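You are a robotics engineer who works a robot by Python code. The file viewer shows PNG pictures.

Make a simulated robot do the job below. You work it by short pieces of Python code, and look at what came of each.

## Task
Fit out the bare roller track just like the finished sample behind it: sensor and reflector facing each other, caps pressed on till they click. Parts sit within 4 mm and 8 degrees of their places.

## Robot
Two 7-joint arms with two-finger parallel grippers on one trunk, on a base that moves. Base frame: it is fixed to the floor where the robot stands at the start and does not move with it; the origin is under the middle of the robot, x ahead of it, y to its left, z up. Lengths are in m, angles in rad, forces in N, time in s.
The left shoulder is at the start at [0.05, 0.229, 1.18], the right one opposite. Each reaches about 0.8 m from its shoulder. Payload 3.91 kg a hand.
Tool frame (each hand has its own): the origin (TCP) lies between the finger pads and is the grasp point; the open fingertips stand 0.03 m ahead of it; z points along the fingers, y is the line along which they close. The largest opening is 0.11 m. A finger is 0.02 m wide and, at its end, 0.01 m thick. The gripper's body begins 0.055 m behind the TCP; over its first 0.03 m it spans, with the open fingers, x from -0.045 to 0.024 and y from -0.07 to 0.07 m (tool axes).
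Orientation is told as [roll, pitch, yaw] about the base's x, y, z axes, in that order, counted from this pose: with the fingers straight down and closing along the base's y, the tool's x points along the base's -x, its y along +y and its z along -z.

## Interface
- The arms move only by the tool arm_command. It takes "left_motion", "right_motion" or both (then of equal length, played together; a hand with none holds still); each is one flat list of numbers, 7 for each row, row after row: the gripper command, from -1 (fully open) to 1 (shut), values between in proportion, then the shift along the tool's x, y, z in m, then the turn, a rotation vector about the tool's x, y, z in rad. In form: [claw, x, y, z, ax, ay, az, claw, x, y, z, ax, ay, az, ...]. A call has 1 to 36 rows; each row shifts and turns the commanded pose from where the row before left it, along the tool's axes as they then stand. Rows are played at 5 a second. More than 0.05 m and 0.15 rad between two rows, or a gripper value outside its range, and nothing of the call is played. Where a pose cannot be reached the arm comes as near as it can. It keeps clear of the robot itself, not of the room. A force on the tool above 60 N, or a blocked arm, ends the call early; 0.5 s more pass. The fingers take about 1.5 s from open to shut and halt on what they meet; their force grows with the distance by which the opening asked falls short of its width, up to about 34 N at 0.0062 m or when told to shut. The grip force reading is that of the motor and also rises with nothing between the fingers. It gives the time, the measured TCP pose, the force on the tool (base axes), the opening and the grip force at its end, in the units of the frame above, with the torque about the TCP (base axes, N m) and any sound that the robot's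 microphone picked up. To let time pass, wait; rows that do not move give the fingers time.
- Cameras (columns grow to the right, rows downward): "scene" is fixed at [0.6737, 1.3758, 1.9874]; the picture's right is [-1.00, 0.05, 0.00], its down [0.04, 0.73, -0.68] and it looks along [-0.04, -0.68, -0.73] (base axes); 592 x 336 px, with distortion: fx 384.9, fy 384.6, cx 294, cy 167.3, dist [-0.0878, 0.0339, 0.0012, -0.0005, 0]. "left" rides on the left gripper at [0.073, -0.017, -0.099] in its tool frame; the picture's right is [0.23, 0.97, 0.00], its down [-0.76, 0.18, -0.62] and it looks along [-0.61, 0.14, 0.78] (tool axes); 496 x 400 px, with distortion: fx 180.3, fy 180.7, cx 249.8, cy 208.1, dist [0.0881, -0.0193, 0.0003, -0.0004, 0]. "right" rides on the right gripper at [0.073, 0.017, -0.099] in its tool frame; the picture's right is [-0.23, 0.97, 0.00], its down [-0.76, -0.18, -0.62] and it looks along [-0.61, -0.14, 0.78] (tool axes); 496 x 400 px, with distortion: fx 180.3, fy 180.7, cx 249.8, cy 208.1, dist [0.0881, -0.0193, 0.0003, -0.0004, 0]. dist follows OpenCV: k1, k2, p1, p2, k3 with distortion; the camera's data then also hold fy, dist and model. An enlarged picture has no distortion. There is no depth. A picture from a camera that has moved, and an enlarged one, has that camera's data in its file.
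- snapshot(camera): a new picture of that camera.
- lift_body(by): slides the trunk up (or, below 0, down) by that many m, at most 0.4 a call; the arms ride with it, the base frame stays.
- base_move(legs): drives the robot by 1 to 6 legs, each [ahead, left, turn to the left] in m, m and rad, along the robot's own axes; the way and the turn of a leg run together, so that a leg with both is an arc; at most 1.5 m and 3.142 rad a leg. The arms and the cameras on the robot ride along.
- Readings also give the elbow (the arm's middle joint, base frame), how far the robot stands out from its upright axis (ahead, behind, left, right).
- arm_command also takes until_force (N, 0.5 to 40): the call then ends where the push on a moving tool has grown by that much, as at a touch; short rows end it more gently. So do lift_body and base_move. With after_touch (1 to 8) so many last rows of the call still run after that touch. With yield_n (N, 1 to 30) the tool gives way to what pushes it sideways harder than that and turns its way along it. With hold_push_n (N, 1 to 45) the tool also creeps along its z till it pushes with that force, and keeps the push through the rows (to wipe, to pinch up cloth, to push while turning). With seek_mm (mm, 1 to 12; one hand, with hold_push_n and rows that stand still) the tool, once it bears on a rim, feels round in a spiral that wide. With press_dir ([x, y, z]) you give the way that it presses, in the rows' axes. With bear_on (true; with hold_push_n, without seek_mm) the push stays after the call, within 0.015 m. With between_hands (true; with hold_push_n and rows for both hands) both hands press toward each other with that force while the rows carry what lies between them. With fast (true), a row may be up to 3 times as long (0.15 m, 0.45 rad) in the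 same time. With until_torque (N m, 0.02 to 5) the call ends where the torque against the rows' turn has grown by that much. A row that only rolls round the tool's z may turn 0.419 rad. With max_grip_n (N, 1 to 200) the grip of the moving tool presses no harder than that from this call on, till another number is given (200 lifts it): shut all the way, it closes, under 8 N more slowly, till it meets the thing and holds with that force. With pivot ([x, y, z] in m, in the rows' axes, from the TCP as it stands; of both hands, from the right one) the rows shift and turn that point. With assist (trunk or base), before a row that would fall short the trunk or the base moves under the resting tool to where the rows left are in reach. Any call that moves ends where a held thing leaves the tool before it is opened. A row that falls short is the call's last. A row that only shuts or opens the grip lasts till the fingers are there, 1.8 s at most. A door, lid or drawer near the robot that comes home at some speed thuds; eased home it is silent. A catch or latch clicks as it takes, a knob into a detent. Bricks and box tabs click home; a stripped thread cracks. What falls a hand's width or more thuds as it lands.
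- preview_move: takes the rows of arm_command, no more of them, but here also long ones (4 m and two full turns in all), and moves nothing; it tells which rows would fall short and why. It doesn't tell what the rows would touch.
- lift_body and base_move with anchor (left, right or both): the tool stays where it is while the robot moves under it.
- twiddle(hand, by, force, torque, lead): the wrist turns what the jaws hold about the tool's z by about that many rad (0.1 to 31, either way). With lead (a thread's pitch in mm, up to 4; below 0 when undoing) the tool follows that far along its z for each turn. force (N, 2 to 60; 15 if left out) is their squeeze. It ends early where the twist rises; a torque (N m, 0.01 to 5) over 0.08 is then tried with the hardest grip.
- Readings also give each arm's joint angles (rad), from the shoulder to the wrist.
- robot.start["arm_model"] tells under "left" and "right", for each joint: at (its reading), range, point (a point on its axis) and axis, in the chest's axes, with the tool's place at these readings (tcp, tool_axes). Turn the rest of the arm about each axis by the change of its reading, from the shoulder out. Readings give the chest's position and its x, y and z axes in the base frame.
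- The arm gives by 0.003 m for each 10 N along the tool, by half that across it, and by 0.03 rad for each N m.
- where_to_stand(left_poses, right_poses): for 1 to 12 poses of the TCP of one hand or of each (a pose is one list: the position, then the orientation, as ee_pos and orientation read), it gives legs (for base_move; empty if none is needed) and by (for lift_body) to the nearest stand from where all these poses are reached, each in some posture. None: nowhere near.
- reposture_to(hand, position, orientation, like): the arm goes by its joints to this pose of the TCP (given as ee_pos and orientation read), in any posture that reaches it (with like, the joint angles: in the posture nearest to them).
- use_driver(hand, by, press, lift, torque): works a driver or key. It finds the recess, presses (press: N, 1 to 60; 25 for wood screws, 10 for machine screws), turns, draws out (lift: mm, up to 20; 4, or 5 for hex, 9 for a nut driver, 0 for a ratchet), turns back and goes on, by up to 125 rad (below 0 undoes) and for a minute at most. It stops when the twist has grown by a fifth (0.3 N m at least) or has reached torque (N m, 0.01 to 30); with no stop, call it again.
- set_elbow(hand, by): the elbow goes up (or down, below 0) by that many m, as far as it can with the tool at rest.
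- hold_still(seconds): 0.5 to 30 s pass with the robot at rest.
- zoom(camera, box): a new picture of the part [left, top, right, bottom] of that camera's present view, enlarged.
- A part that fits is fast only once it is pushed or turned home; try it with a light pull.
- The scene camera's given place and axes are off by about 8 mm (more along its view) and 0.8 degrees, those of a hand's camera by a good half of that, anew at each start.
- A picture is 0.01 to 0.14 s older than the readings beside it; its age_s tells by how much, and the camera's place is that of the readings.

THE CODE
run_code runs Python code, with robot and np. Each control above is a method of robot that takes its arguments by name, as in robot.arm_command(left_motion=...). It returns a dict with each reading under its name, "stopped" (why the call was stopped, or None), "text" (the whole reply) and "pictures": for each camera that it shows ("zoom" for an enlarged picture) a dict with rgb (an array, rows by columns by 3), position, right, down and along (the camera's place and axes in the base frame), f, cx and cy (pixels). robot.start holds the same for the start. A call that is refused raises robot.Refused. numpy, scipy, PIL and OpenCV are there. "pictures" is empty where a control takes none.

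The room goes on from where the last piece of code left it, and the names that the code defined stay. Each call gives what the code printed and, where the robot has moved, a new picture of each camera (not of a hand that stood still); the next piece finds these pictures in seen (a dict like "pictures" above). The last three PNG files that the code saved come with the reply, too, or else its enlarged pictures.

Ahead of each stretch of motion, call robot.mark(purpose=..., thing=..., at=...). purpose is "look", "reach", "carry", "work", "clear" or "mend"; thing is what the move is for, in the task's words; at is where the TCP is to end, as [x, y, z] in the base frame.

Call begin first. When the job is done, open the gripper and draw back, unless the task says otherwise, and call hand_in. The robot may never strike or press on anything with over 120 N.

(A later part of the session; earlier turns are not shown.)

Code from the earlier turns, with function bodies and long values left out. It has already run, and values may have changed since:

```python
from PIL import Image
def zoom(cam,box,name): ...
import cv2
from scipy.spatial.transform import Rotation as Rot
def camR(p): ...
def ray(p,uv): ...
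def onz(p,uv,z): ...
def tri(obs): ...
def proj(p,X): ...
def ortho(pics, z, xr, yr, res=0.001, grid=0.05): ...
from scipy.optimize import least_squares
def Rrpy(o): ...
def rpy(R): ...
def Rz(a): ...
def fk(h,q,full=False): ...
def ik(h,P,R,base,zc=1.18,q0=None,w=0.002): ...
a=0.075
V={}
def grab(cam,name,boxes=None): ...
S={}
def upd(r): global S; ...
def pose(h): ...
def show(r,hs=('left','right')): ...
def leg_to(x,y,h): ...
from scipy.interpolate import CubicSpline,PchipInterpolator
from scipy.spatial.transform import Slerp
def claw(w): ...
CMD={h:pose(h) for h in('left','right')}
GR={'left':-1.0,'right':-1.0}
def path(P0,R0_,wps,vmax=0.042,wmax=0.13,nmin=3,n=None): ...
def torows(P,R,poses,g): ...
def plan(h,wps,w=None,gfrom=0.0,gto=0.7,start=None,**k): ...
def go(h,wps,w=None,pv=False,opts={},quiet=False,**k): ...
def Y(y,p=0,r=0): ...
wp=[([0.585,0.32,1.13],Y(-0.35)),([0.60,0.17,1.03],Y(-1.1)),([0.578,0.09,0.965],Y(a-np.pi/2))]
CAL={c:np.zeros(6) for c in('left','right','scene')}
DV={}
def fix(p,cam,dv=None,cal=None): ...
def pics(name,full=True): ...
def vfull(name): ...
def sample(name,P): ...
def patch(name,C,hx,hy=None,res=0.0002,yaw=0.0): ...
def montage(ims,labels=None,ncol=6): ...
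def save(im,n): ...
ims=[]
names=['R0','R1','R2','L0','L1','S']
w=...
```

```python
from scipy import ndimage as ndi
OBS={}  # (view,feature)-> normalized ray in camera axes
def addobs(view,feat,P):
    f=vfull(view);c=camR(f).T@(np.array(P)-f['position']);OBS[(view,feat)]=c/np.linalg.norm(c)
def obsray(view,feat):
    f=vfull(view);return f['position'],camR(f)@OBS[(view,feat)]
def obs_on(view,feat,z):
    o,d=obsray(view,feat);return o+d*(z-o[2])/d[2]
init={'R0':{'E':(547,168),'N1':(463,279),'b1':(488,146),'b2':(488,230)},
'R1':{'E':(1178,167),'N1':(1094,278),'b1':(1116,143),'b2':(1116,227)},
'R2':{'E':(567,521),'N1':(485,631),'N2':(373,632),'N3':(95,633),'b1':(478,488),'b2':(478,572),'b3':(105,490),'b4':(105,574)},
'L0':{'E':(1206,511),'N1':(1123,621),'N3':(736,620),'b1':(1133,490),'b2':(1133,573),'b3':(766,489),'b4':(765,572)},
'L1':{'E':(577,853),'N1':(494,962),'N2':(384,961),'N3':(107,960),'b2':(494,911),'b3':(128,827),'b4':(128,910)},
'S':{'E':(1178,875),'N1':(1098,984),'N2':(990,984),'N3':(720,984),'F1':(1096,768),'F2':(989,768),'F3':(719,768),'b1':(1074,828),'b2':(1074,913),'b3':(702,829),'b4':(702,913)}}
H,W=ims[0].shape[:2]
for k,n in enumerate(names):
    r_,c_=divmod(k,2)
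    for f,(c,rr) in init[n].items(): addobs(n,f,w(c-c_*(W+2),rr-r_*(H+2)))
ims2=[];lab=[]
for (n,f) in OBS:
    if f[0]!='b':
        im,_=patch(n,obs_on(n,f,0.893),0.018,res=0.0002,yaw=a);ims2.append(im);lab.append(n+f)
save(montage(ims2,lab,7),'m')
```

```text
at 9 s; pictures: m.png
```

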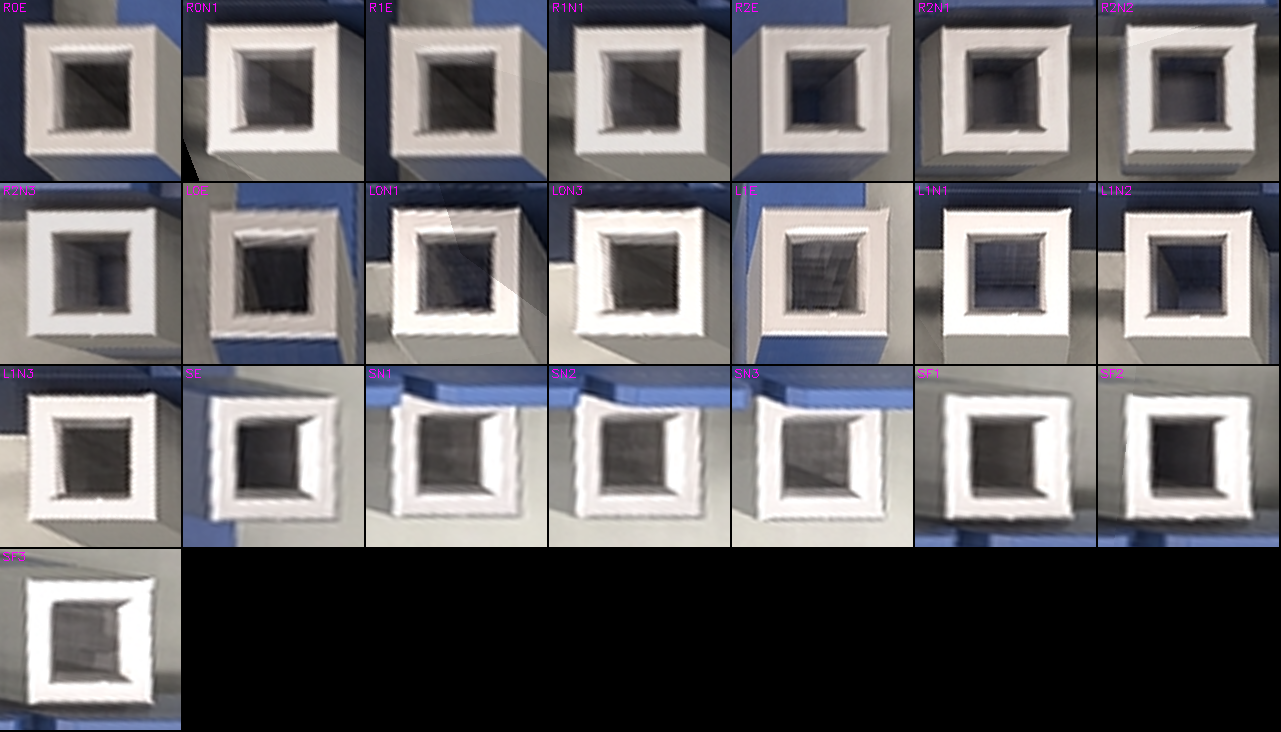

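```python
def fitsq(view,C,yaw,half=0.0125,res=0.0002,inner=0.0082,rng=0.0025):
    im,w=patch(view,C,half+0.006,res=res,yaw=yaw);g=ndi.gaussian_filter(im.astype(float),(1,1,0));n=g.shape[0];c=(n-1)/2
    out=[]
    for ax in(0,1):
        k=int(inner*0.8/res);sl=slice(int(c)-k,int(c)+k+1)
        pr=(g[:,sl].mean(1) if ax==0 else g[sl].mean(0))
        d=np.sqrt(np.linalg.norm(np.gradient(pr,axis=0),axis=1));x=np.arange(n)
        best=(-1,0)
        for s in np.arange(-rng/res,rng/res,0.25):
            for sc in np.arange(0.96,1.041,0.01):
                v=np.interp(c+s+np.array([-half,half])*sc/res,x,d).sum()+0.3*np.interp(c+s+np.array([-inner,inner])*sc/res,x,d).sum()
                if v>best[0]:best=(v,s)
        out.append(c+best[1])
    return w(out[1],out[0])
def fitcirc(view,C,rad,res=0.0002,rng=0.002,sign=1,tol=0.12):
    im,w=patch(view,C,rad+rng+0.003,res=res);g=ndi.gaussian_filter(im.astype(float).mean(2),1.0);c=(g.shape[0]-1)/2
    th=np.linspace(0,2*np.pi,48,endpoint=False)
    def sc(p):
        r_=p[2]/res;f=lambda rr:ndi.map_coordinates(g,[p[0]+rr*np.sin(th),p[1]+rr*np.cos(th)],order=1)
        d=f(r_-1.5)-f(r_+1.5);d=d*sign if sign else np.abs(d)
        return -np.mean(np.sign(d)*np.sqrt(np.abs(d)))
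    k=int(rng/res)
    best=min(((sc((c+i,c+j,rad*s)),(c+i,c+j,rad*s)) for i in range(-k,k+1) for j in range(-k,k+1) for s in(1-tol,1-tol/2,1,1+tol/2,1+tol)))[1]
    from scipy.optimize import minimize
    p=minimize(lambda p:sc((p[0],p[1],p[2]*res)),[best[0],best[1],best[2]/res],method='Nelder-Mead',options={'initial_simplex':np.array([best[0],best[1],best[2]/res])+np.vstack([np.zeros(3),np.eye(3)*0.5])}).x
    return w(p[1],p[0]),p[2]*res
for (n,f) in list(OBS):
    if f[0]=='b':
        P0=obs_on(n,f,0.877);P,rad=fitcirc(n,P0,0.004)
    else:
        P0=obs_on(n,f,0.893);P=fitsq(n,P0,a);rad=0
    addobs(n,f,P)
ims=[];names=['R0','R1','R2','L0','L1','S']
for n in names:
    im,w=patch(n,[0.72,0.11,0.857],0.30,0.20,res=0.001,yaw=a);ims.append(im)
save(montage(ims,names,3),'m');H,W=ims[0].shape[:2];print(H,W)
```

```text
601 401
at 9 s; pictures: m.png
```

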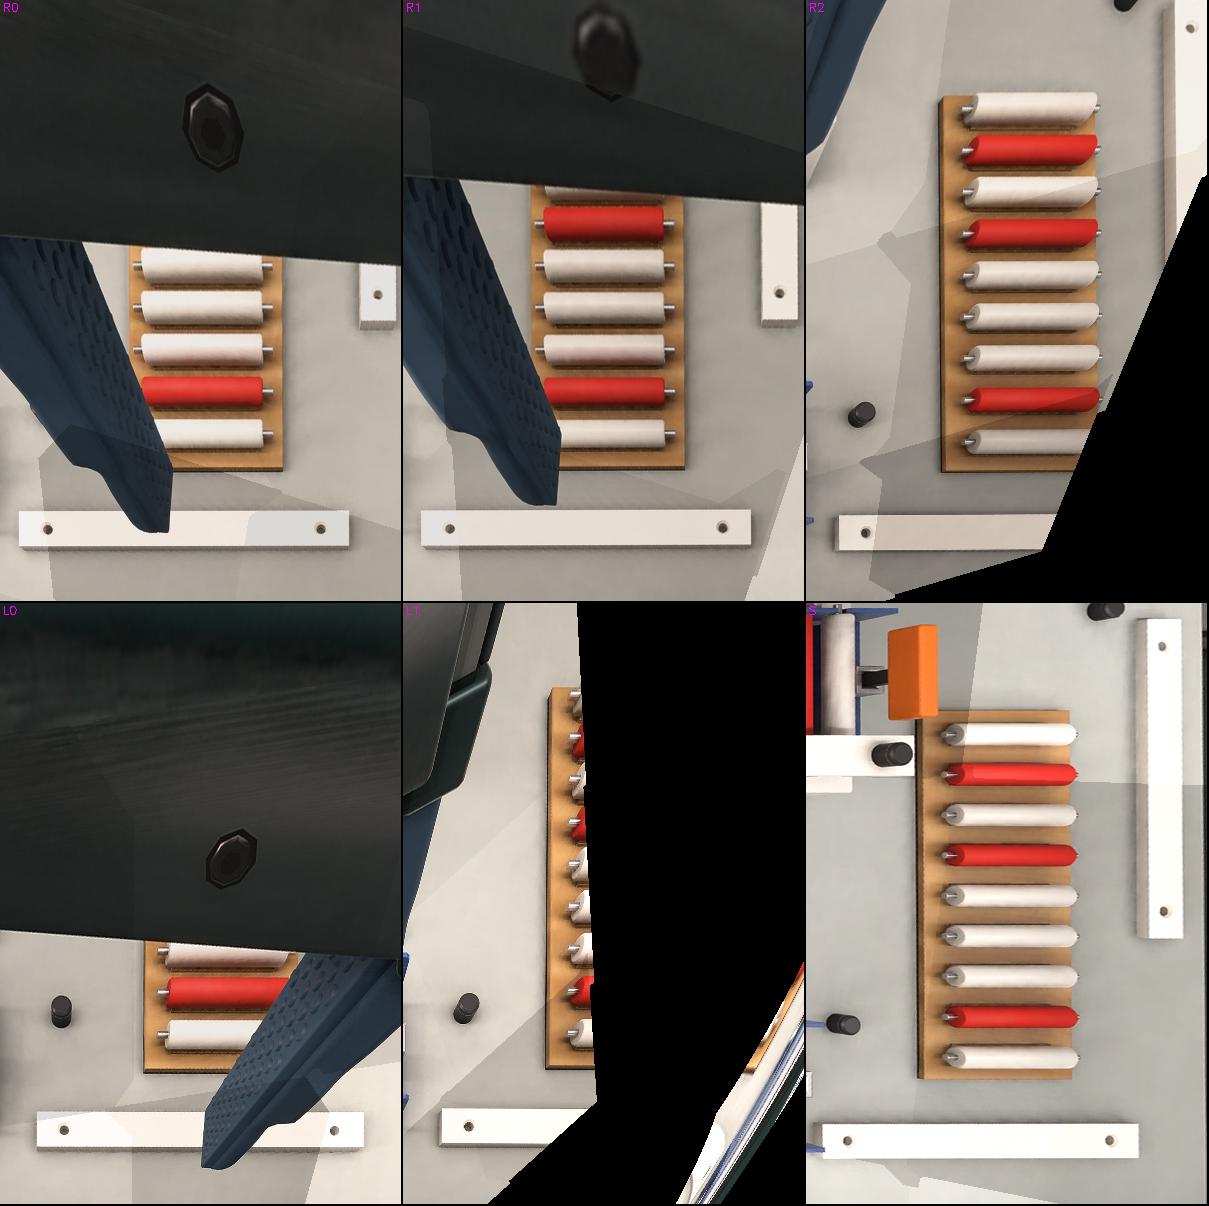

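```python
init={'R0':{'h1':(47,528),'h2':(320,529),'h3':(377,294)},'R1':{'h1':(449,528),'h2':(722,527),'h3':(779,293)},
'R2':{'h1':(866,532),'h4':(1191,28)},'L0':{'h1':(64,1130),'h2':(334,1130)},'L1':{'h1':(468,1126)},'S':{'h1':(847,1140),'h2':(1110,1140),'h3':(1164,911),'h4':(1162,646)}}
for k,n in enumerate(names):
    r_,c_=divmod(k,3)
    for f,(c,rr) in init[n].items(): addobs(n,f,w(c-c_*(W+2),rr-r_*(H+2)))
ims2=[];lab=[]
for (n,f) in OBS:
    if f[0] in 'h':
        im,_=patch(n,obs_on(n,f,0.857),0.012,res=0.00015,yaw=a);cv2.circle(im,(80,80),1,(255,0,255),-1);ims2.append(im);lab.append(n+f)
for (n,f) in OBS:
    if f[0] in 'b':
        im,_=patch(n,obs_on(n,f,0.877),0.012,res=0.00015,yaw=a);cv2.circle(im,(80,80),1,(255,0,255),-1);ims2.append(im);lab.append(n+f)
save(montage(ims2,lab,8),'m')
```

```text
at 9 s; pictures: m.png
```

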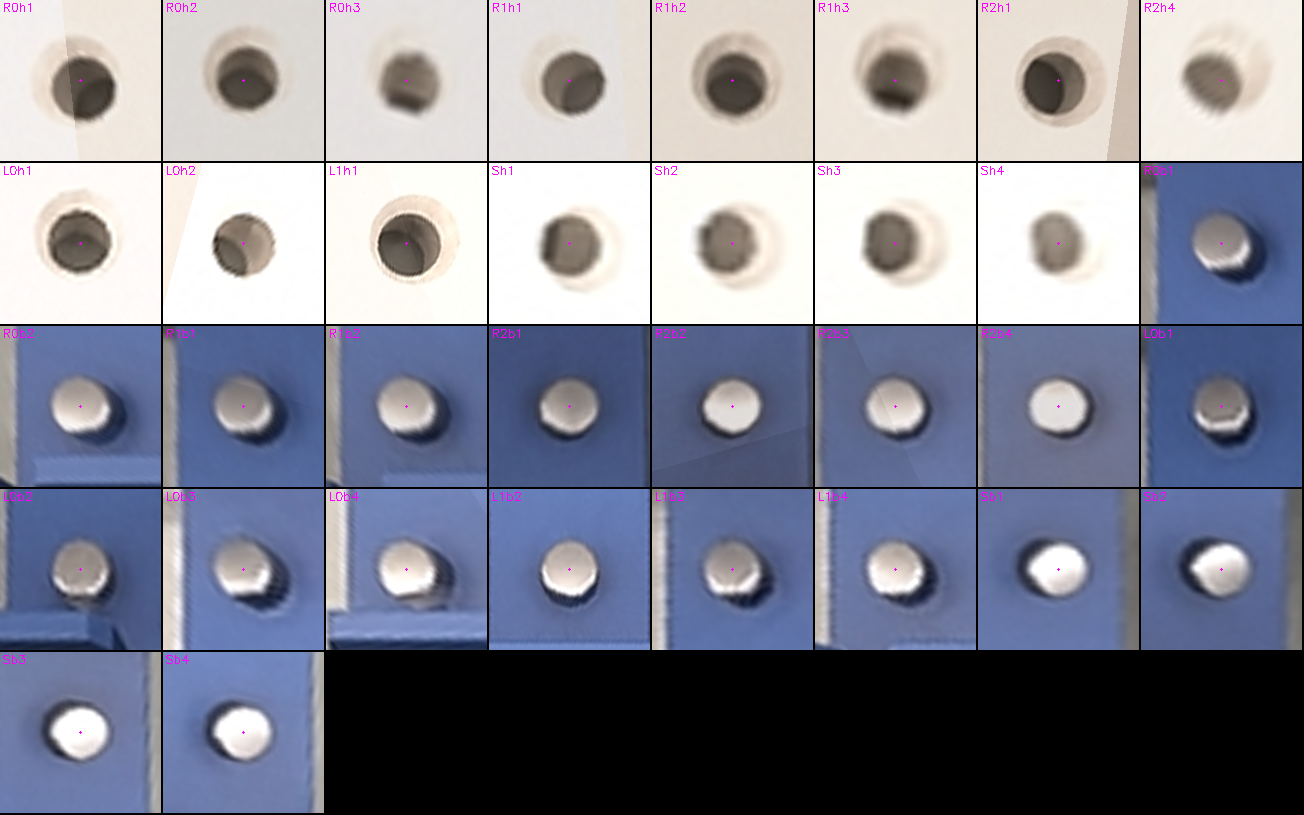

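```python
for (n,f) in list(OBS):
    if f[0]=='h':
        P,rad=fitcirc(n,obs_on(n,f,0.857),0.0047,sign=-1,tol=0.04);addobs(n,f,P)
FE={};EXTRA=[]
def bundle(verbose=True,sv=(0.0015,0.0005)):
    feats=sorted({f for _,f in OBS if sum(1 for (_,g) in OBS if g==f)>=2});views=sorted({v for v,_ in OBS if V[v]['cam']!='scene'});cams=['left','right','scene']
    for f in feats:
        if f not in FE:
            A=np.zeros((3,3));b=np.zeros(3)
            for (v,g) in OBS:
                if g==f:
                    o,d=obsray(v,f);M=np.eye(3)-np.outer(d,d);A+=M;b+=M@o
            FE[f]=np.linalg.solve(A,b)
    x0=np.r_[np.concatenate([CAL[c] for c in cams]),np.concatenate([DV.get(v,np.zeros(6)) for v in views]),np.concatenate([FE[f] for f in feats])]
    keys=[k for k in OBS if k[1] in feats]
    base={v:(np.array(V[v]['full']['position']),camR(V[v]['full'])) for v in {k[0] for k in keys}}
    def un(x):
        C={c:x[6*i:6*i+6] for i,c in enumerate(cams)};o=18
        D={v:x[o+6*i:o+6*i+6] for i,v in enumerate(views)};o+=6*len(views)
        F={f:x[o+3*i:o+3*i+3] for i,f in enumerate(feats)};return C,D,F
    def res(x,raw=False):
        C,D,F=un(x);ps={};out=[];rr={}
        for v,(P,R) in base.items():
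            c=C[V[v]['cam']];P=P+R@c[3:];R=R@Rot.from_rotvec(c[:3]).as_matrix()
            if v in D:P=P+D[v][3:];R=Rot.from_rotvec(D[v][:3]).as_matrix()@R
            ps[v]=(P,R)
        for v,f in keys:
            P,R=ps[v];c=R.T@(F[f]-P);e=np.cross(OBS[(v,f)],c);rr[(v,f)]=np.linalg.norm(e)
            sg=0.0001+0.0005*np.linalg.norm(c)
            out.append(e/sg/(1.5 if f[0]=='b' else 1))
        if raw:return rr
        for c in cams:
            k=1 if c=='scene' else 0.6
            out.append(C[c]/np.r_[[0.012*k]*3,[0.006*k,0.006*k,0.012*k]])
        for v in views: out.append(D[v]/np.r_[[sv[0]]*3,[sv[1]]*3])
        zs=[F[f][2] for f in ['E','N1','N2','N3','F1','F2','F3'] if f in F];out.append((np.array(zs)-np.mean(zs))/0.0001)
        zs=[F[f][2] for f in ['h1','h2','h3','h4'] if f in F];out.append((np.array(zs)-np.mean(zs))/0.0003)
        for fn in EXTRA: out.append(np.atleast_1d(fn(C,D,F)))
        return np.concatenate(out)
    s=least_squares(res,x0,loss='soft_l1',x_scale=0.001)
    C,D,F=un(s.x);CAL.update(C);DV.update(D);FE.update(F)
    cov=np.linalg.inv(s.jac.T@s.jac);sd=un(np.sqrt(np.diag(cov)))
    if verbose:
        for c in cams:print(c,np.round(C[c]*1000,1),'sd',np.round(sd[0][c]*1000,1))
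        for v in views:print(v,np.round(D[v]*1000,1))
        for f in feats:print(f,F[f],'sd',np.round(sd[2][f]*1000,1))
        rr=res(s.x,True);print('rms mm',np.sqrt(np.mean(np.square(list(rr.values()))))*1000,'worst',[(k,round(v*1000,2)) for k,v in sorted(rr.items(),key=lambda t:-t[1])[:5]])
bundle()
```

```text
left [ 2.2  2.8 -2.4  5.8  2.4  3.3] sd [3.7 2.8 2.8 2.  2.8 4.2]
right [-3.  -4.8  0.6 -1.4  0.9  8.7] sd [3.1 2.5 2.6 2.2 2.8 4.3]
scene [ 8.2 -9.2  4.7  0.5  1.3 -3.2] sd [3.4 3.3 3.4 4.7 5.1 7. ]
L0 [-0.5 -0.3 -0.6  0.2 -0.1 -0.1]
L1 [ 0.2  0.6  0.8 -0.3  0.1  0.2]
R0 [ 0.6 -0.6  0.6  0.1  0.2  0. ]
R1 [-0.3  1.2 -0.3 -0.2 -0.1 -0.1]
R2 [-0.1 -0.7 -0.3  0.1 -0.   0. ]
E [0.541  0.3249 0.8957] sd [3.1 2.4 5.1]
N1 [0.4614 0.3764 0.8957] sd [2.8 2.2 5.1]
N2 [0.4556 0.4526 0.8957] sd [2.7 2.2 5.1]
N3 [0.4411 0.643  0.8957] sd [2.7 2.5 5.1]
b1 [0.5666 0.3843 0.8774] sd [3.2 2.5 5.2]
b2 [0.5065 0.3797 0.8774] sd [3.  2.3 5.2]
b3 [0.546  0.6509 0.8776] sd [3.1 2.8 5.2]
b4 [0.486  0.6463 0.8776] sd [2.9 2.7 5.2]
h1 [0.484  0.2357 0.8583] sd [3.  2.3 5.2]
h2 [ 0.5044 -0.0318  0.8583] sd [3.3 2.7 5.2]
h3 [ 0.7391 -0.0711  0.8583] sd [4.5 3.3 5.2]
h4 [ 1.0069 -0.0514  0.8583] sd [5.6 4.3 5.2]
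rms mm 0.17396141425222153 worst [(('S', 'h2'), np.float64(0.54)), (('S', 'N1'), np.float64(0.54)), (('S', 'h1'), np.float64(0.5)), (('S', 'b4'), np.float64(0.4)), (('S', 'N2'), np.float64(0.36))]
at 9 s; pictures: none, as the robot has not moved
```

```python
ims=[];names=['R1','R2','S']
for n in names:
    im,w=patch(n,[0.74,0.10,0.869],0.20,0.09,res=0.0005,yaw=a);ims.append(im)
save(montage(ims,names,3),'m');H,W=ims[0].shape[:2];print(H,W,w(180,400),w(180,725))
```

```text
801 361 [0.74  0.1   0.869] [0.578  0.0878 0.869 ]
at 9 s; pictures: m.png
```

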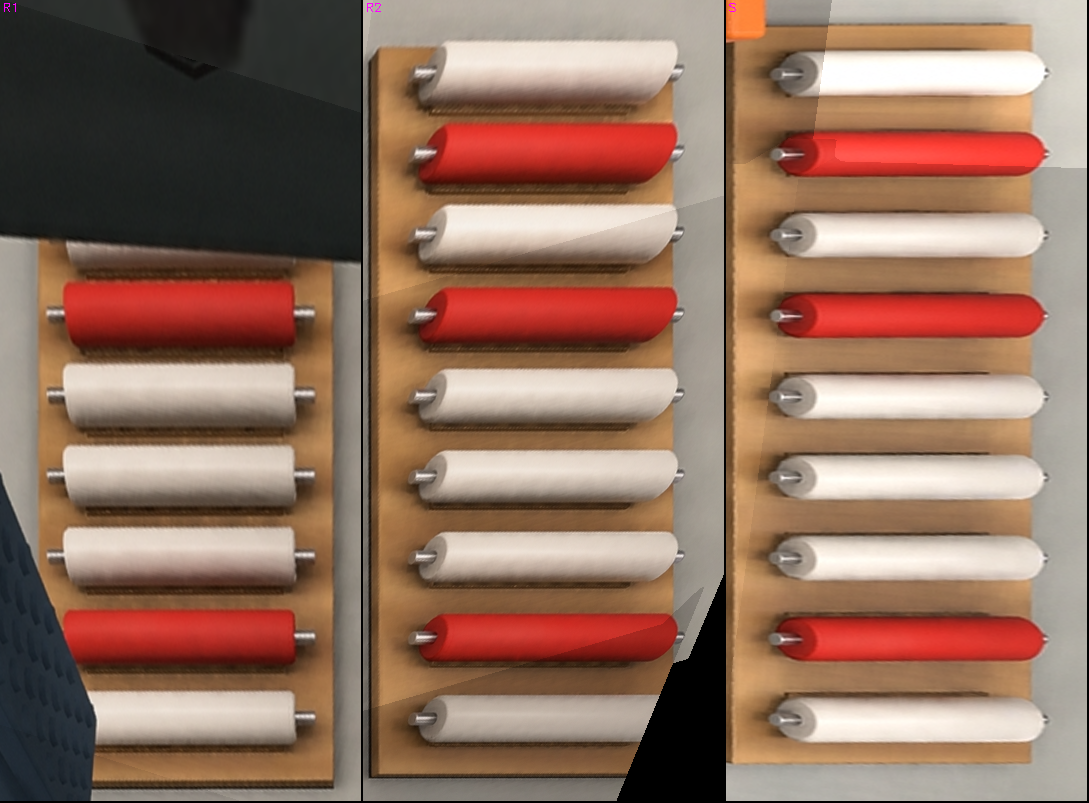

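```python
a=0.076
ex=np.array([np.cos(a),np.sin(a),0]);ey=np.array([-np.sin(a),np.cos(a),0]);ez=np.array([0,0,1.])
T1=w(181,719);print(T1)
robot.mark(purpose='reach',thing='first roller (white)',at=[float(T1[0]),float(T1[1]),0.893])
wp=[([0.585,0.32,1.13],Y(-0.35)),([0.60,0.17,1.03],Y(-1.1)),([T1[0],T1[1],0.95],Y(a-np.pi/2))]
r=go('right',wp,w=0.031)
def look(h,name,boxes=None):
    grab(h,name,boxes);V[name]['pose']=pose(h);V[name]['w']=S[h+'_grip_width']
look('right','R3')
save(V['R3']['full']['rgb'],'m')
```

```text
[0.581  0.0876 0.869 ]
t 12.8 stopped None base [0.1492, 0.3294, 0.593] chest [0.1503, 0.33, 1.2301]
  right [0.5811, 0.0859, 0.9498] [0.002, 0.0, -1.495] F [-1.2, 0.2, -0.9] T [0.01, -0.01, -0.04] w 0.031 gf 0.0 q [1.555, 1.977, -1.915, 2.29, -1.81, 1.299, -0.71]
   rows 19 err mm [ 0.1 -1.7 -0.2] rot mrad [ 0.2 -2.  -0.2]
at 13 s; pictures: scene, right, m.png
```

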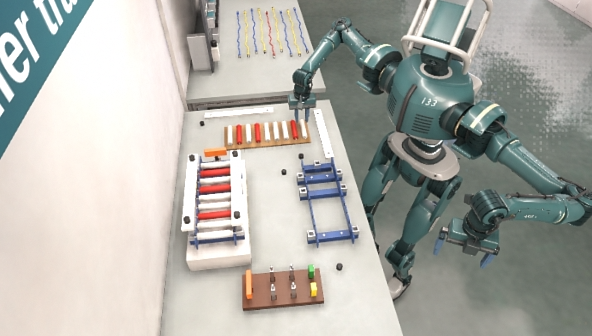

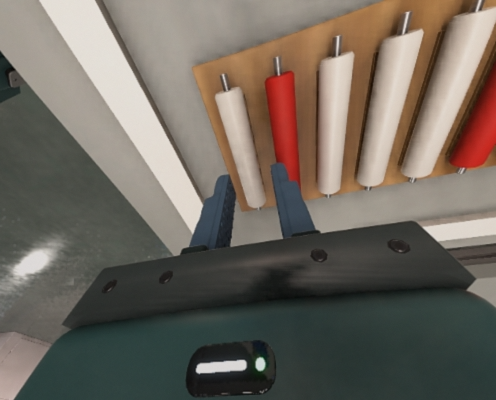

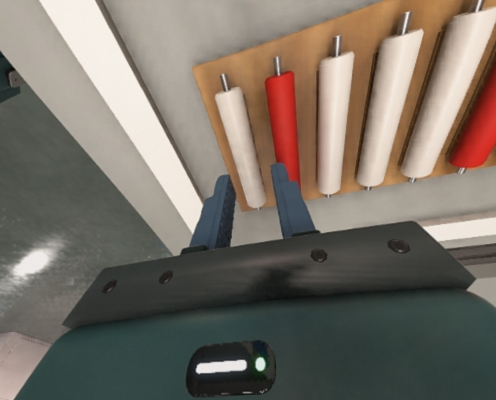

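```python
def tpatch(name,C,u,v,hu,hv,res=0.0002,frame='tool'):
    """plane through C spanned by u (picture right) and v (picture down), in tool axes"""
    nr=int(round(2*hv/res))+1;nc=int(round(2*hu/res))+1;C,u,v=[np.array(x,float) for x in(C,u,v)]
    wl=lambda c,r:C+np.multiply.outer(np.asarray(c)*res-hu,u)+np.multiply.outer(np.asarray(r)*res-hv,v)
    cc,rr=np.meshgrid(np.arange(nc),np.arange(nr));Pt=wl(cc,rr)
    if frame=='tool':
        P,R=vpose(name);Pt=P+Pt@R.T
    return sample(name,Pt),wl
def vpose(name):
    P,R=V[name]['pose'];dv=DV.get(name)
    if dv is None: return P,R
    c=np.array(V[name]['full']['position']);Q=Rot.from_rotvec(dv[:3]).as_matrix()
    return c+dv[3:]+Q@(P-c),Q@R
V['R2']['w']=0.1101
for n in('R0','R2','R3'):
    P,R=V[n]['pose'];f=V[n]['full'];print(n,R.T@(f['position']-P),(R.T@camR(f)).T.ravel())
ims=[];lab=[]
for n in('R2','R3'):
    for sgn in(-1,1):
        y=sgn*V[n]['w']/2
        im,wl=tpatch(n,[0,y,0.02],[1,0,0],[0,0,-1],0.02,0.025,res=0.0002)
        cv2.rectangle(im,(50,75),(150,260),(255,0,255),1);ims.append(im);lab.append(n+str(sgn))
save(montage(ims,lab,4),'m')
zoom('right',[190,145,320,245],'r3_f');zoom('right',[300,135,400,215],'r3_g')
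```

```text
R0 [ 0.0738  0.0155 -0.0982] [-0.2289  0.9734 -0.0011 -0.7609 -0.1797 -0.6235 -0.6071 -0.1419  0.7819]
R2 [ 0.0739  0.0173 -0.0987] [-0.228   0.9737  0.0012 -0.7612 -0.1775 -0.6237 -0.6071 -0.1431  0.7816]
R3 [ 0.0737  0.0167 -0.1002] [-0.2262  0.9741 -0.0011 -0.7615 -0.1775 -0.6235 -0.6075 -0.1402  0.7819]
r3_f (394, 496, 3) {'position': array([0.592 , 0.1606, 1.05  ]), 'right': array([ 0.9884, -0.1518,  0.003 ]), 'down': array([-0.1205, -0.7728,  0.6231]), 'along': array([-0.0922, -0.6162, -0.7821]), 'f': 695.8, 'cx': 228.5, 'cy': 246.5, 'age_s': 0.032}
r3_g (394, 496, 3) {'position': array([0.592 , 0.1606, 1.05  ]), 'right': array([ 0.9884, -0.1518,  0.003 ]), 'down': array([-0.1205, -0.7728,  0.6231]), 'along': array([-0.0922, -0.6162, -0.7821]), 'f': 906.3, 'cx': -236.4, 'cy': 359.7, 'age_s': 0.032}
at 13 s; pictures: m.png, r3_f.png, r3_g.png
```

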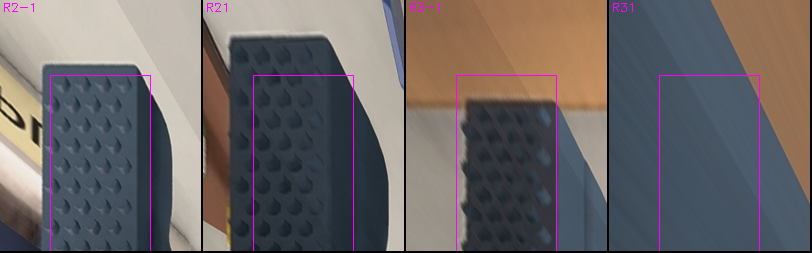

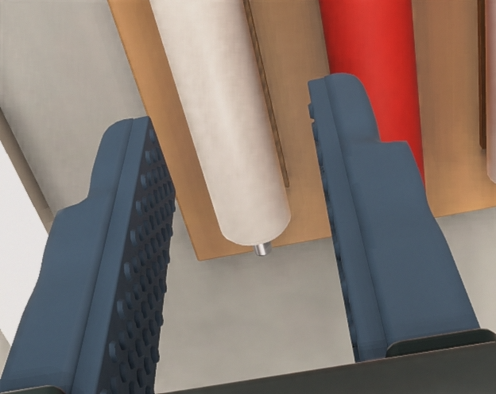

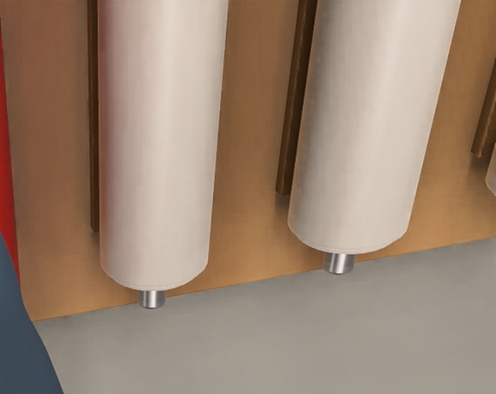

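```python
def nominal(cam):
    ts=[];Rs=[];M=np.diag([1.,-1,1])
    for n,v in V.items():
        if v['cam'] in('left','right') and 'pose' in v:
            P,R=v['pose'];t=R.T@(v['full']['position']-P);Rc=R.T@camR(v['full'])
            if v['cam']!=cam: t=M@t;Rc=M@Rc@np.diag([-1.,1,1])
            ts.append(t);Rs.append(Rc)
    return np.mean(ts,0),Rot.from_matrix(np.array(Rs)).mean().as_matrix()
MN={c:nominal(c) for c in('left','right')};print(MN)
def vpose(name):
    v=V[name];t,Rc=MN[v['cam']];f=fix(v['full'],v['cam'],DV.get(name),cal=np.zeros(6));R=camR(f)@Rc.T
    return f['position']-R@t,R
FOB=[]  # (cam, ray in camera axes, sx, y)
def camray(p,uv):
    o,d=ray(p,uv);return camR(p).T@d
ims=[];lab=[];WL={}
V['L1']['w']=0.1099
for n,sg in(('R2',-1),('R2',1),('R3',-1),('L1',-1),('L1',1)):
    im,wl=tpatch(n,[0,sg*V[n]['w']/2,0.025],[1,0,0],[0,0,-1],0.0175,0.02,res=0.00014);WL[(n,sg)]=wl
    ims.append(cv2.convertScaleAbs(im,alpha=1.6));lab.append(n+' '+str(sg))
save(montage(ims,lab,5),'m');print(ims[0].shape)
ims=[];lab=[];WC={}
for f,C in(('t1',T1-0.022*ex+0.075*ey),('t2',T1-0.022*ex-0.075*ey)):
    for n in('R0','R1','R2','R3','L0','L1','S'):
        im,w=patch(n,[C[0],C[1],0.859],0.0135,res=0.00015,yaw=a);ims.append(im);lab.append(n+f);WC[(n,f)]=w
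save(montage(ims,lab,7),'m2');print(ims[0].shape)
```

```text
{'left': (array([ 0.0731, -0.0177, -0.0983]), array([[ 0.2271, -0.7612, -0.6074],
       [ 0.9739,  0.1778,  0.1413],
       [ 0.0004, -0.6236,  0.7817]])), 'right': (array([ 0.0731,  0.0177, -0.0983]), array([[-0.2271, -0.7612, -0.6074],
       [ 0.9739, -0.1778, -0.1413],
       [-0.0004, -0.6236,  0.7817]]))}
(287, 251, 3)
(181, 181, 3)
at 13 s; pictures: m.png, m2.png
```

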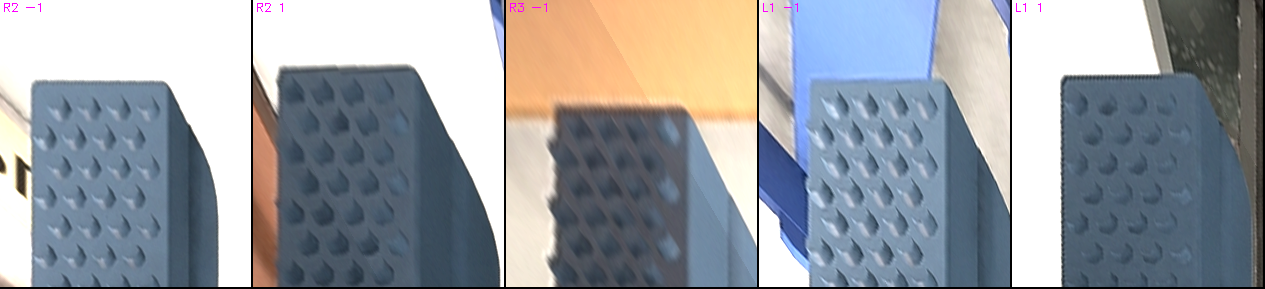

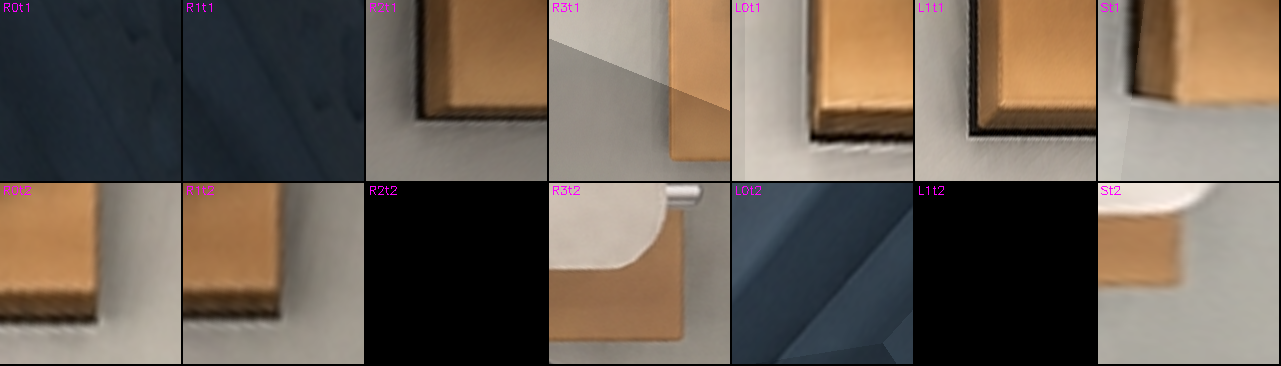

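```python
for (n,f),uv in {('R2','t1'):(83,106),('R3','t1'):(121,160),('L0','t1'):(89,108),('L1','t1'):(86,106),('S','t1'):(82,103),('R0','t2'):(96,108),('R1','t2'):(95,107),('R3','t2'):(134,157),('S','t2'):(84,103)}.items():
    addobs(n,f,WC[(n,f)](*uv))
for (n,sg),uvs in {('R2',-1):[(32,82),(168,82)],('R2',1):[(26,68),(161,66)],('R3',-1):[(49,107),(182,107)],('L1',-1):[(52,80),(186,80)],('L1',1):[(49,76),(186,74)]}.items():
    P,R=vpose(n);f=vfull(n)
    for sx,uv in zip((-1,1),uvs):
        c=camR(f).T@(P+R@WL[(n,sg)](*uv)-f['position']);FOB.append((V[n]['cam'],c/np.linalg.norm(c),sx,sg,V[n]['w']/2))
def camtool(cam,c=None):
    c=CAL[cam] if c is None else c;t,Rc=MN[cam];return t+Rc@c[3:],Rc@Rot.from_rotvec(c[:3]).as_matrix()
FING={}
def fingers(C,D,F):
    def rr(p):
        out=[]
        for cam,d,sx,sg,hw in FOB:
            t,Rc=camtool(cam,C[cam]);X=np.array([p[3]+sx*p[0],sg*(hw+p[1]),p[2]])
            out.append(np.cross(d,Rc.T@(X-t))/0.0002)
        out.append((p-np.array([0.0095,0.0004,0.03,0]))/np.array([0.001,0.0006,0.001,0.0005]))
        return np.concatenate(out)
    p=np.array([0.0095,0.0004,0.03,0]);r0=rr(p);J=np.array([(rr(p+1e-4*e)-r0)/1e-4 for e in np.eye(4)]).T
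    dp=np.linalg.lstsq(J,-r0,rcond=None)[0];FING['p']=p+dp;return r0+J@dp
def tcpprior(C,D,F):
    out=[]
    for n,dv in D.items():
        v=V[n];t,Rc=MN[v['cam']];Rr=Rot.from_rotvec(dv[:3]).as_matrix()@camR(v['full'])@Rc.T;Pp=v['full']['position']+dv[3:]-Rr@t
        out+= [(Pp-v['pose'][0])/0.0005,Rot.from_matrix(Rr@v['pose'][1].T).as_rotvec()/0.0015]
    return np.concatenate(out)
EXTRA[:]=[fingers,tcpprior]
bundle();print(FING)
```

```text
left [ 6.4  2.5 -0.2  6.3  4.9 -3. ] sd [2.4 1.8 1.2 0.3 0.9 1. ]
right [-3.7 -6.8  2.4 -1.7  0.5  0.6] sd [1.9 1.5 1.  0.3 0.8 1. ]
scene [10.2 -6.7  4.9  2.8 -2.3  0.8] sd [2.9 2.6 2.5 4.2 4.7 4.7]
L0 [-0.8  0.4 -0.2 -0.1 -0.1  0.3]
L1 [ 1.1  0.   0.7 -2.   0.7  0.6]
R0 [ 0.  -0.2  0.9  0.4  1.2  0.1]
R1 [ 0.1  0.9 -0.1 -0.4  0.4 -0.5]
R2 [ 0.4 -0.1  0.3  0.3  0.4 -0.2]
R3 [ 0.   0.  -0.4  0.7 -0.2 -1. ]
E [0.5353 0.3238 0.9037] sd [0.6 0.4 1.4]
N1 [0.4563 0.3752 0.9037] sd [0.6 0.4 1.4]
N2 [0.4506 0.451  0.9037] sd [0.6 0.5 1.5]
N3 [0.4366 0.6404 0.9037] sd [0.7 0.8 1.5]
b1 [0.5609 0.3828 0.8854] sd [0.8 0.6 1.6]
b2 [0.5011 0.3783 0.8855] sd [0.7 0.5 1.6]
b3 [0.5411 0.6482 0.8851] sd [1.  1.  1.8]
b4 [0.4813 0.6437 0.8854] sd [0.9 0.9 1.8]
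h1 [0.4783 0.2352 0.8668] sd [0.5 0.4 1.4]
h2 [ 0.4981 -0.0307  0.8667] sd [0.6 0.6 1.4]
h3 [ 0.7316 -0.0705  0.8667] sd [1.1 0.7 1.5]
h4 [ 0.9978 -0.0513  0.8667] sd [1.6 1.7 1.5]
t1 [0.545  0.1605 0.8666] sd [0.5 0.5 1.4]
t2 [0.5563 0.0108 0.8664] sd [0.5 0.6 1.4]
rms mm 0.17163586702419006 worst [(('S', 'N1'), np.float64(0.52)), (('S', 'h1'), np.float64(0.5)), (('S', 'N2'), np.float64(0.43)), (('S', 'b4'), np.float64(0.38)), (('S', 'b3'), np.float64(0.36))]
{'p': array([0.0097, 0.0009, 0.0302, 0.0004])}
at 13 s; pictures: none, as the robot has not moved
```

```python
ims=[];names=['R3','R2','R1']
for n in names:
    im,w=patch(n,[0.735,0.10,0.878],0.20,0.08,res=0.0004,yaw=a);ims.append(im)
save(montage(ims,names,3),'m');wT=w;print(ims[0].shape)
d=FE['N3']-FE['N1'];print('yaw',np.arctan2(-d[0],d[1]),np.linalg.norm(d));d=FE['b3']-FE['b1'];print(np.arctan2(-d[0],d[1]),np.linalg.norm(d));d=FE['h1']-FE['h2'];print(np.arctan2(-d[0],d[1]),np.linalg.norm(d))
a=0.0742;ex=np.array([np.cos(a),np.sin(a),0]);ey=np.array([-np.sin(a),np.cos(a),0])
O=(FE['b1']+FE['b2']+FE['b3']+FE['b4'])/4;O[2]=0
def tr(P): return np.array([(P-O)@ex,(P-O)@ey,P[2]])
def tw(u,v,z): return O+u*ex+v*ey+z*ez
for f in FE: print(f,tr(FE[f]))
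for f in('F1','F2','F3'): print(f,tr(obs_on('S',f,0.9037)))
ims=[];names=['L1','L0','R1','R2']
for n in names:
    im,wl=tpatch(n,tw(-0.0655,0,0.895),-ey,-ez,0.21,0.04,res=0.00033,frame='world');ims.append(im)
save(montage(ims,names,1),'m2');print(ims[0].shape)
```

```text
(1001, 401, 3)
yaw 0.0742380037663031 0.2659931545954741
0.0744025888761752 0.2661959828812349
0.07434235091348909 0.2665736076722193
E [ 0.0001 -0.1899  0.9037]
N1 [-0.0748 -0.1329  0.9037]
N2 [-0.0749 -0.0568  0.9037]
N3 [-0.0749  0.1331  0.9037]
b1 [ 0.03   -0.1331  0.8854]
b2 [-0.0299 -0.1331  0.8855]
b3 [0.03   0.1331 0.8851]
b4 [-0.03    0.1331  0.8854]
h1 [-0.0633 -0.2742  0.8668]
h2 [-0.0632 -0.5407  0.8667]
h3 [ 0.1667 -0.5977  0.8667]
h4 [ 0.4335 -0.5983  0.8667]
t1 [-0.0023 -0.3536  0.8666]
t2 [-0.0021 -0.5037  0.8664]
F1 [ 0.0751 -0.1331  0.9037]
F2 [ 0.075  -0.0569  0.9037]
F3 [0.0748 0.1335 0.9037]
(243, 1274, 3)
at 13 s; pictures: m.png, m2.png
```

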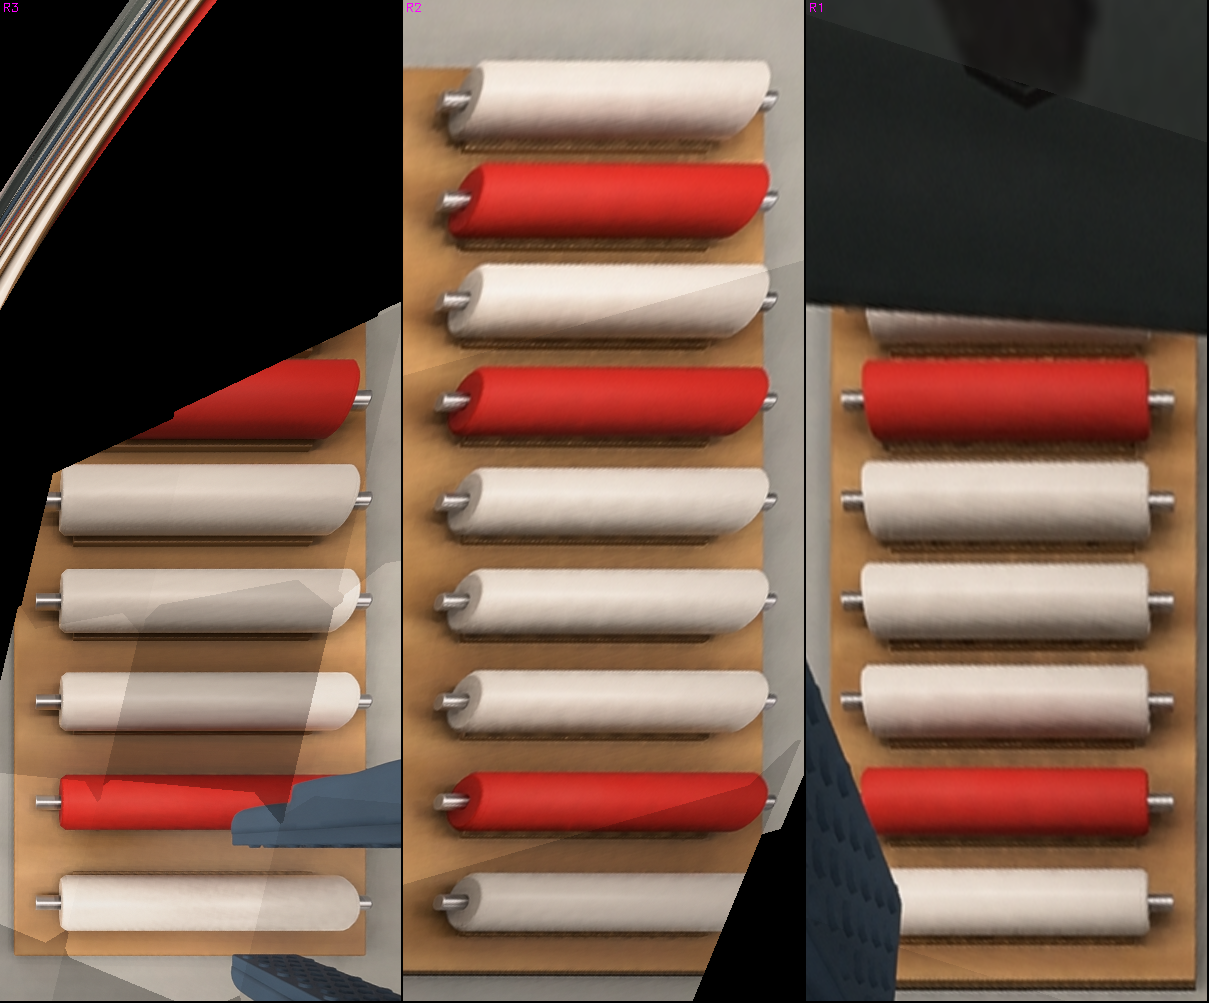

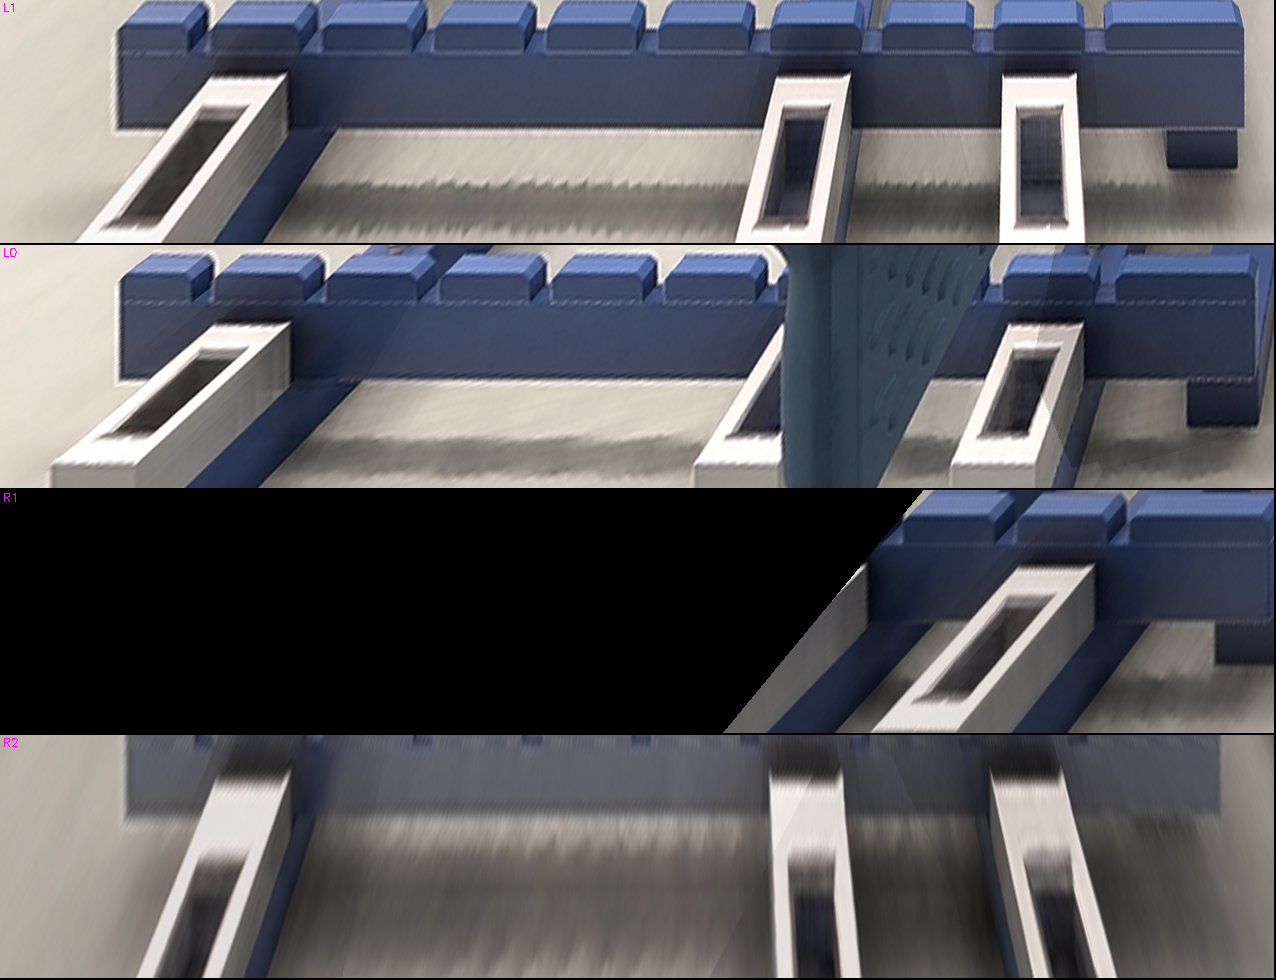

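```python
ims=[]
for n,u in(('L1',-0.0627),('L0',-0.0627),('L1',0.0587),('R2',0.0587)):
    im,wl=tpatch(n,tw(u,0,0.905),-ey,-ez,0.2,0.025,res=0.0003125,frame='world')
    for k in range(9):
        c=int(round((0.2-(-0.152+0.038*k))/0.0003125));cv2.line(im,(c,0),(c,20),(255,0,255),1);cv2.line(im,(c,90),(c,110),(255,0,255),1)
    for z in(0.88,0.89,0.9,0.91,0.92):
        r_=int(round((0.93-z)/0.0003125));cv2.line(im,(0,r_),(25,r_),(255,0,255),1);cv2.putText(im,str(z),(0,r_-2),0,0.35,(255,0,255))
    ims.append(im)
im,w=patch('R2',tw(0,0,0.919),0.08,0.2,res=0.0003125,yaw=a)
for k in range(9):
    c=int(round((0.2-(-0.152+0.038*k))/0.0003125));cv2.line(im,(c,70),(c,440),(255,0,255),1)
save(np.vstack(ims+[im]),'m2')
print(tr(wT(202,903)),tr(wT(202,100)),tr(wT(36,903)),tr(wT(367,903)))
```

```text
[ 0.0215 -0.4291  0.878 ] [ 0.3427 -0.4285  0.878 ] [ 0.0214 -0.3627  0.878 ] [ 0.0216 -0.4951  0.878 ]
at 13 s; pictures: m2.png
```

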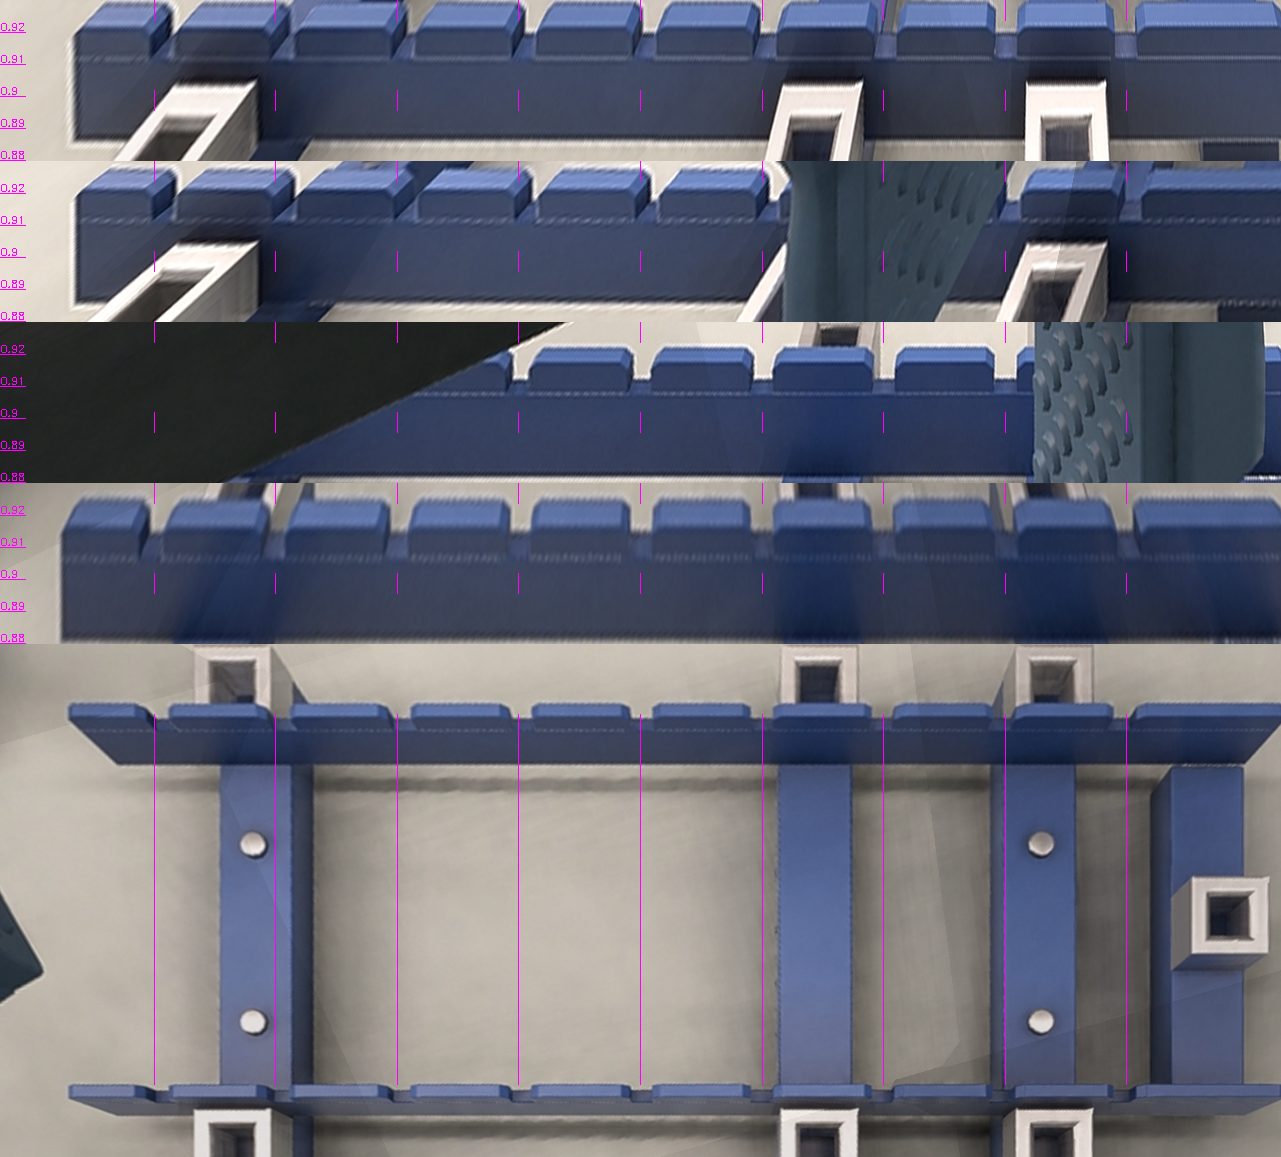

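```python
TR=[tw(0.0215+0.04015*k,-0.4290+0.0005*k/8,0.878) for k in range(9)]
SL=[tw(0,-0.152+0.038*k,0.911) for k in range(9)]
RP=Y(a-np.pi/2);RT=Y(a)
def mark(p,t,P): robot.mark(purpose=p,thing=t,at=[round(float(x),4) for x in P])
def grip(h,w=None,**k):
    g=1.0 if w is None else claw(w)
    r=upd(robot.arm_command(**{h+'_motion':[g,0,0,0,0,0,0]},**k));GR[h]=g;show(r,(h,));return r
G=TR[0]+0.024*ez;print(G)
mark('reach','first roller (white)',G)
r=go('right',[(G+0.02*ez,RP),(G,RP)],vmax=0.015)
look('right','R4',[[190,100,320,230],[160,0,300,110]])
save(V['R4']['tiles'][0]['rgb'],'m')
```

```text
[0.5743 0.087  0.902 ]
t 14.2 stopped None base [0.1492, 0.3294, 0.593] chest [0.1505, 0.3301, 1.2296]
  right [0.5755, 0.0892, 0.9043] [0.001, 0.001, -1.493] F [-0.2, 0.5, 0.0] T [0.0, 0.0, 0.02] w 0.031 gf 0.1 q [1.517, 1.909, -2.07, 2.244, -1.925, 1.136, -0.646]
   rows 6 err mm [1.2 2.2 2.3] rot mrad [ 1.1 -0.9  3.6]
at 14 s; pictures: scene, right, m.png
```

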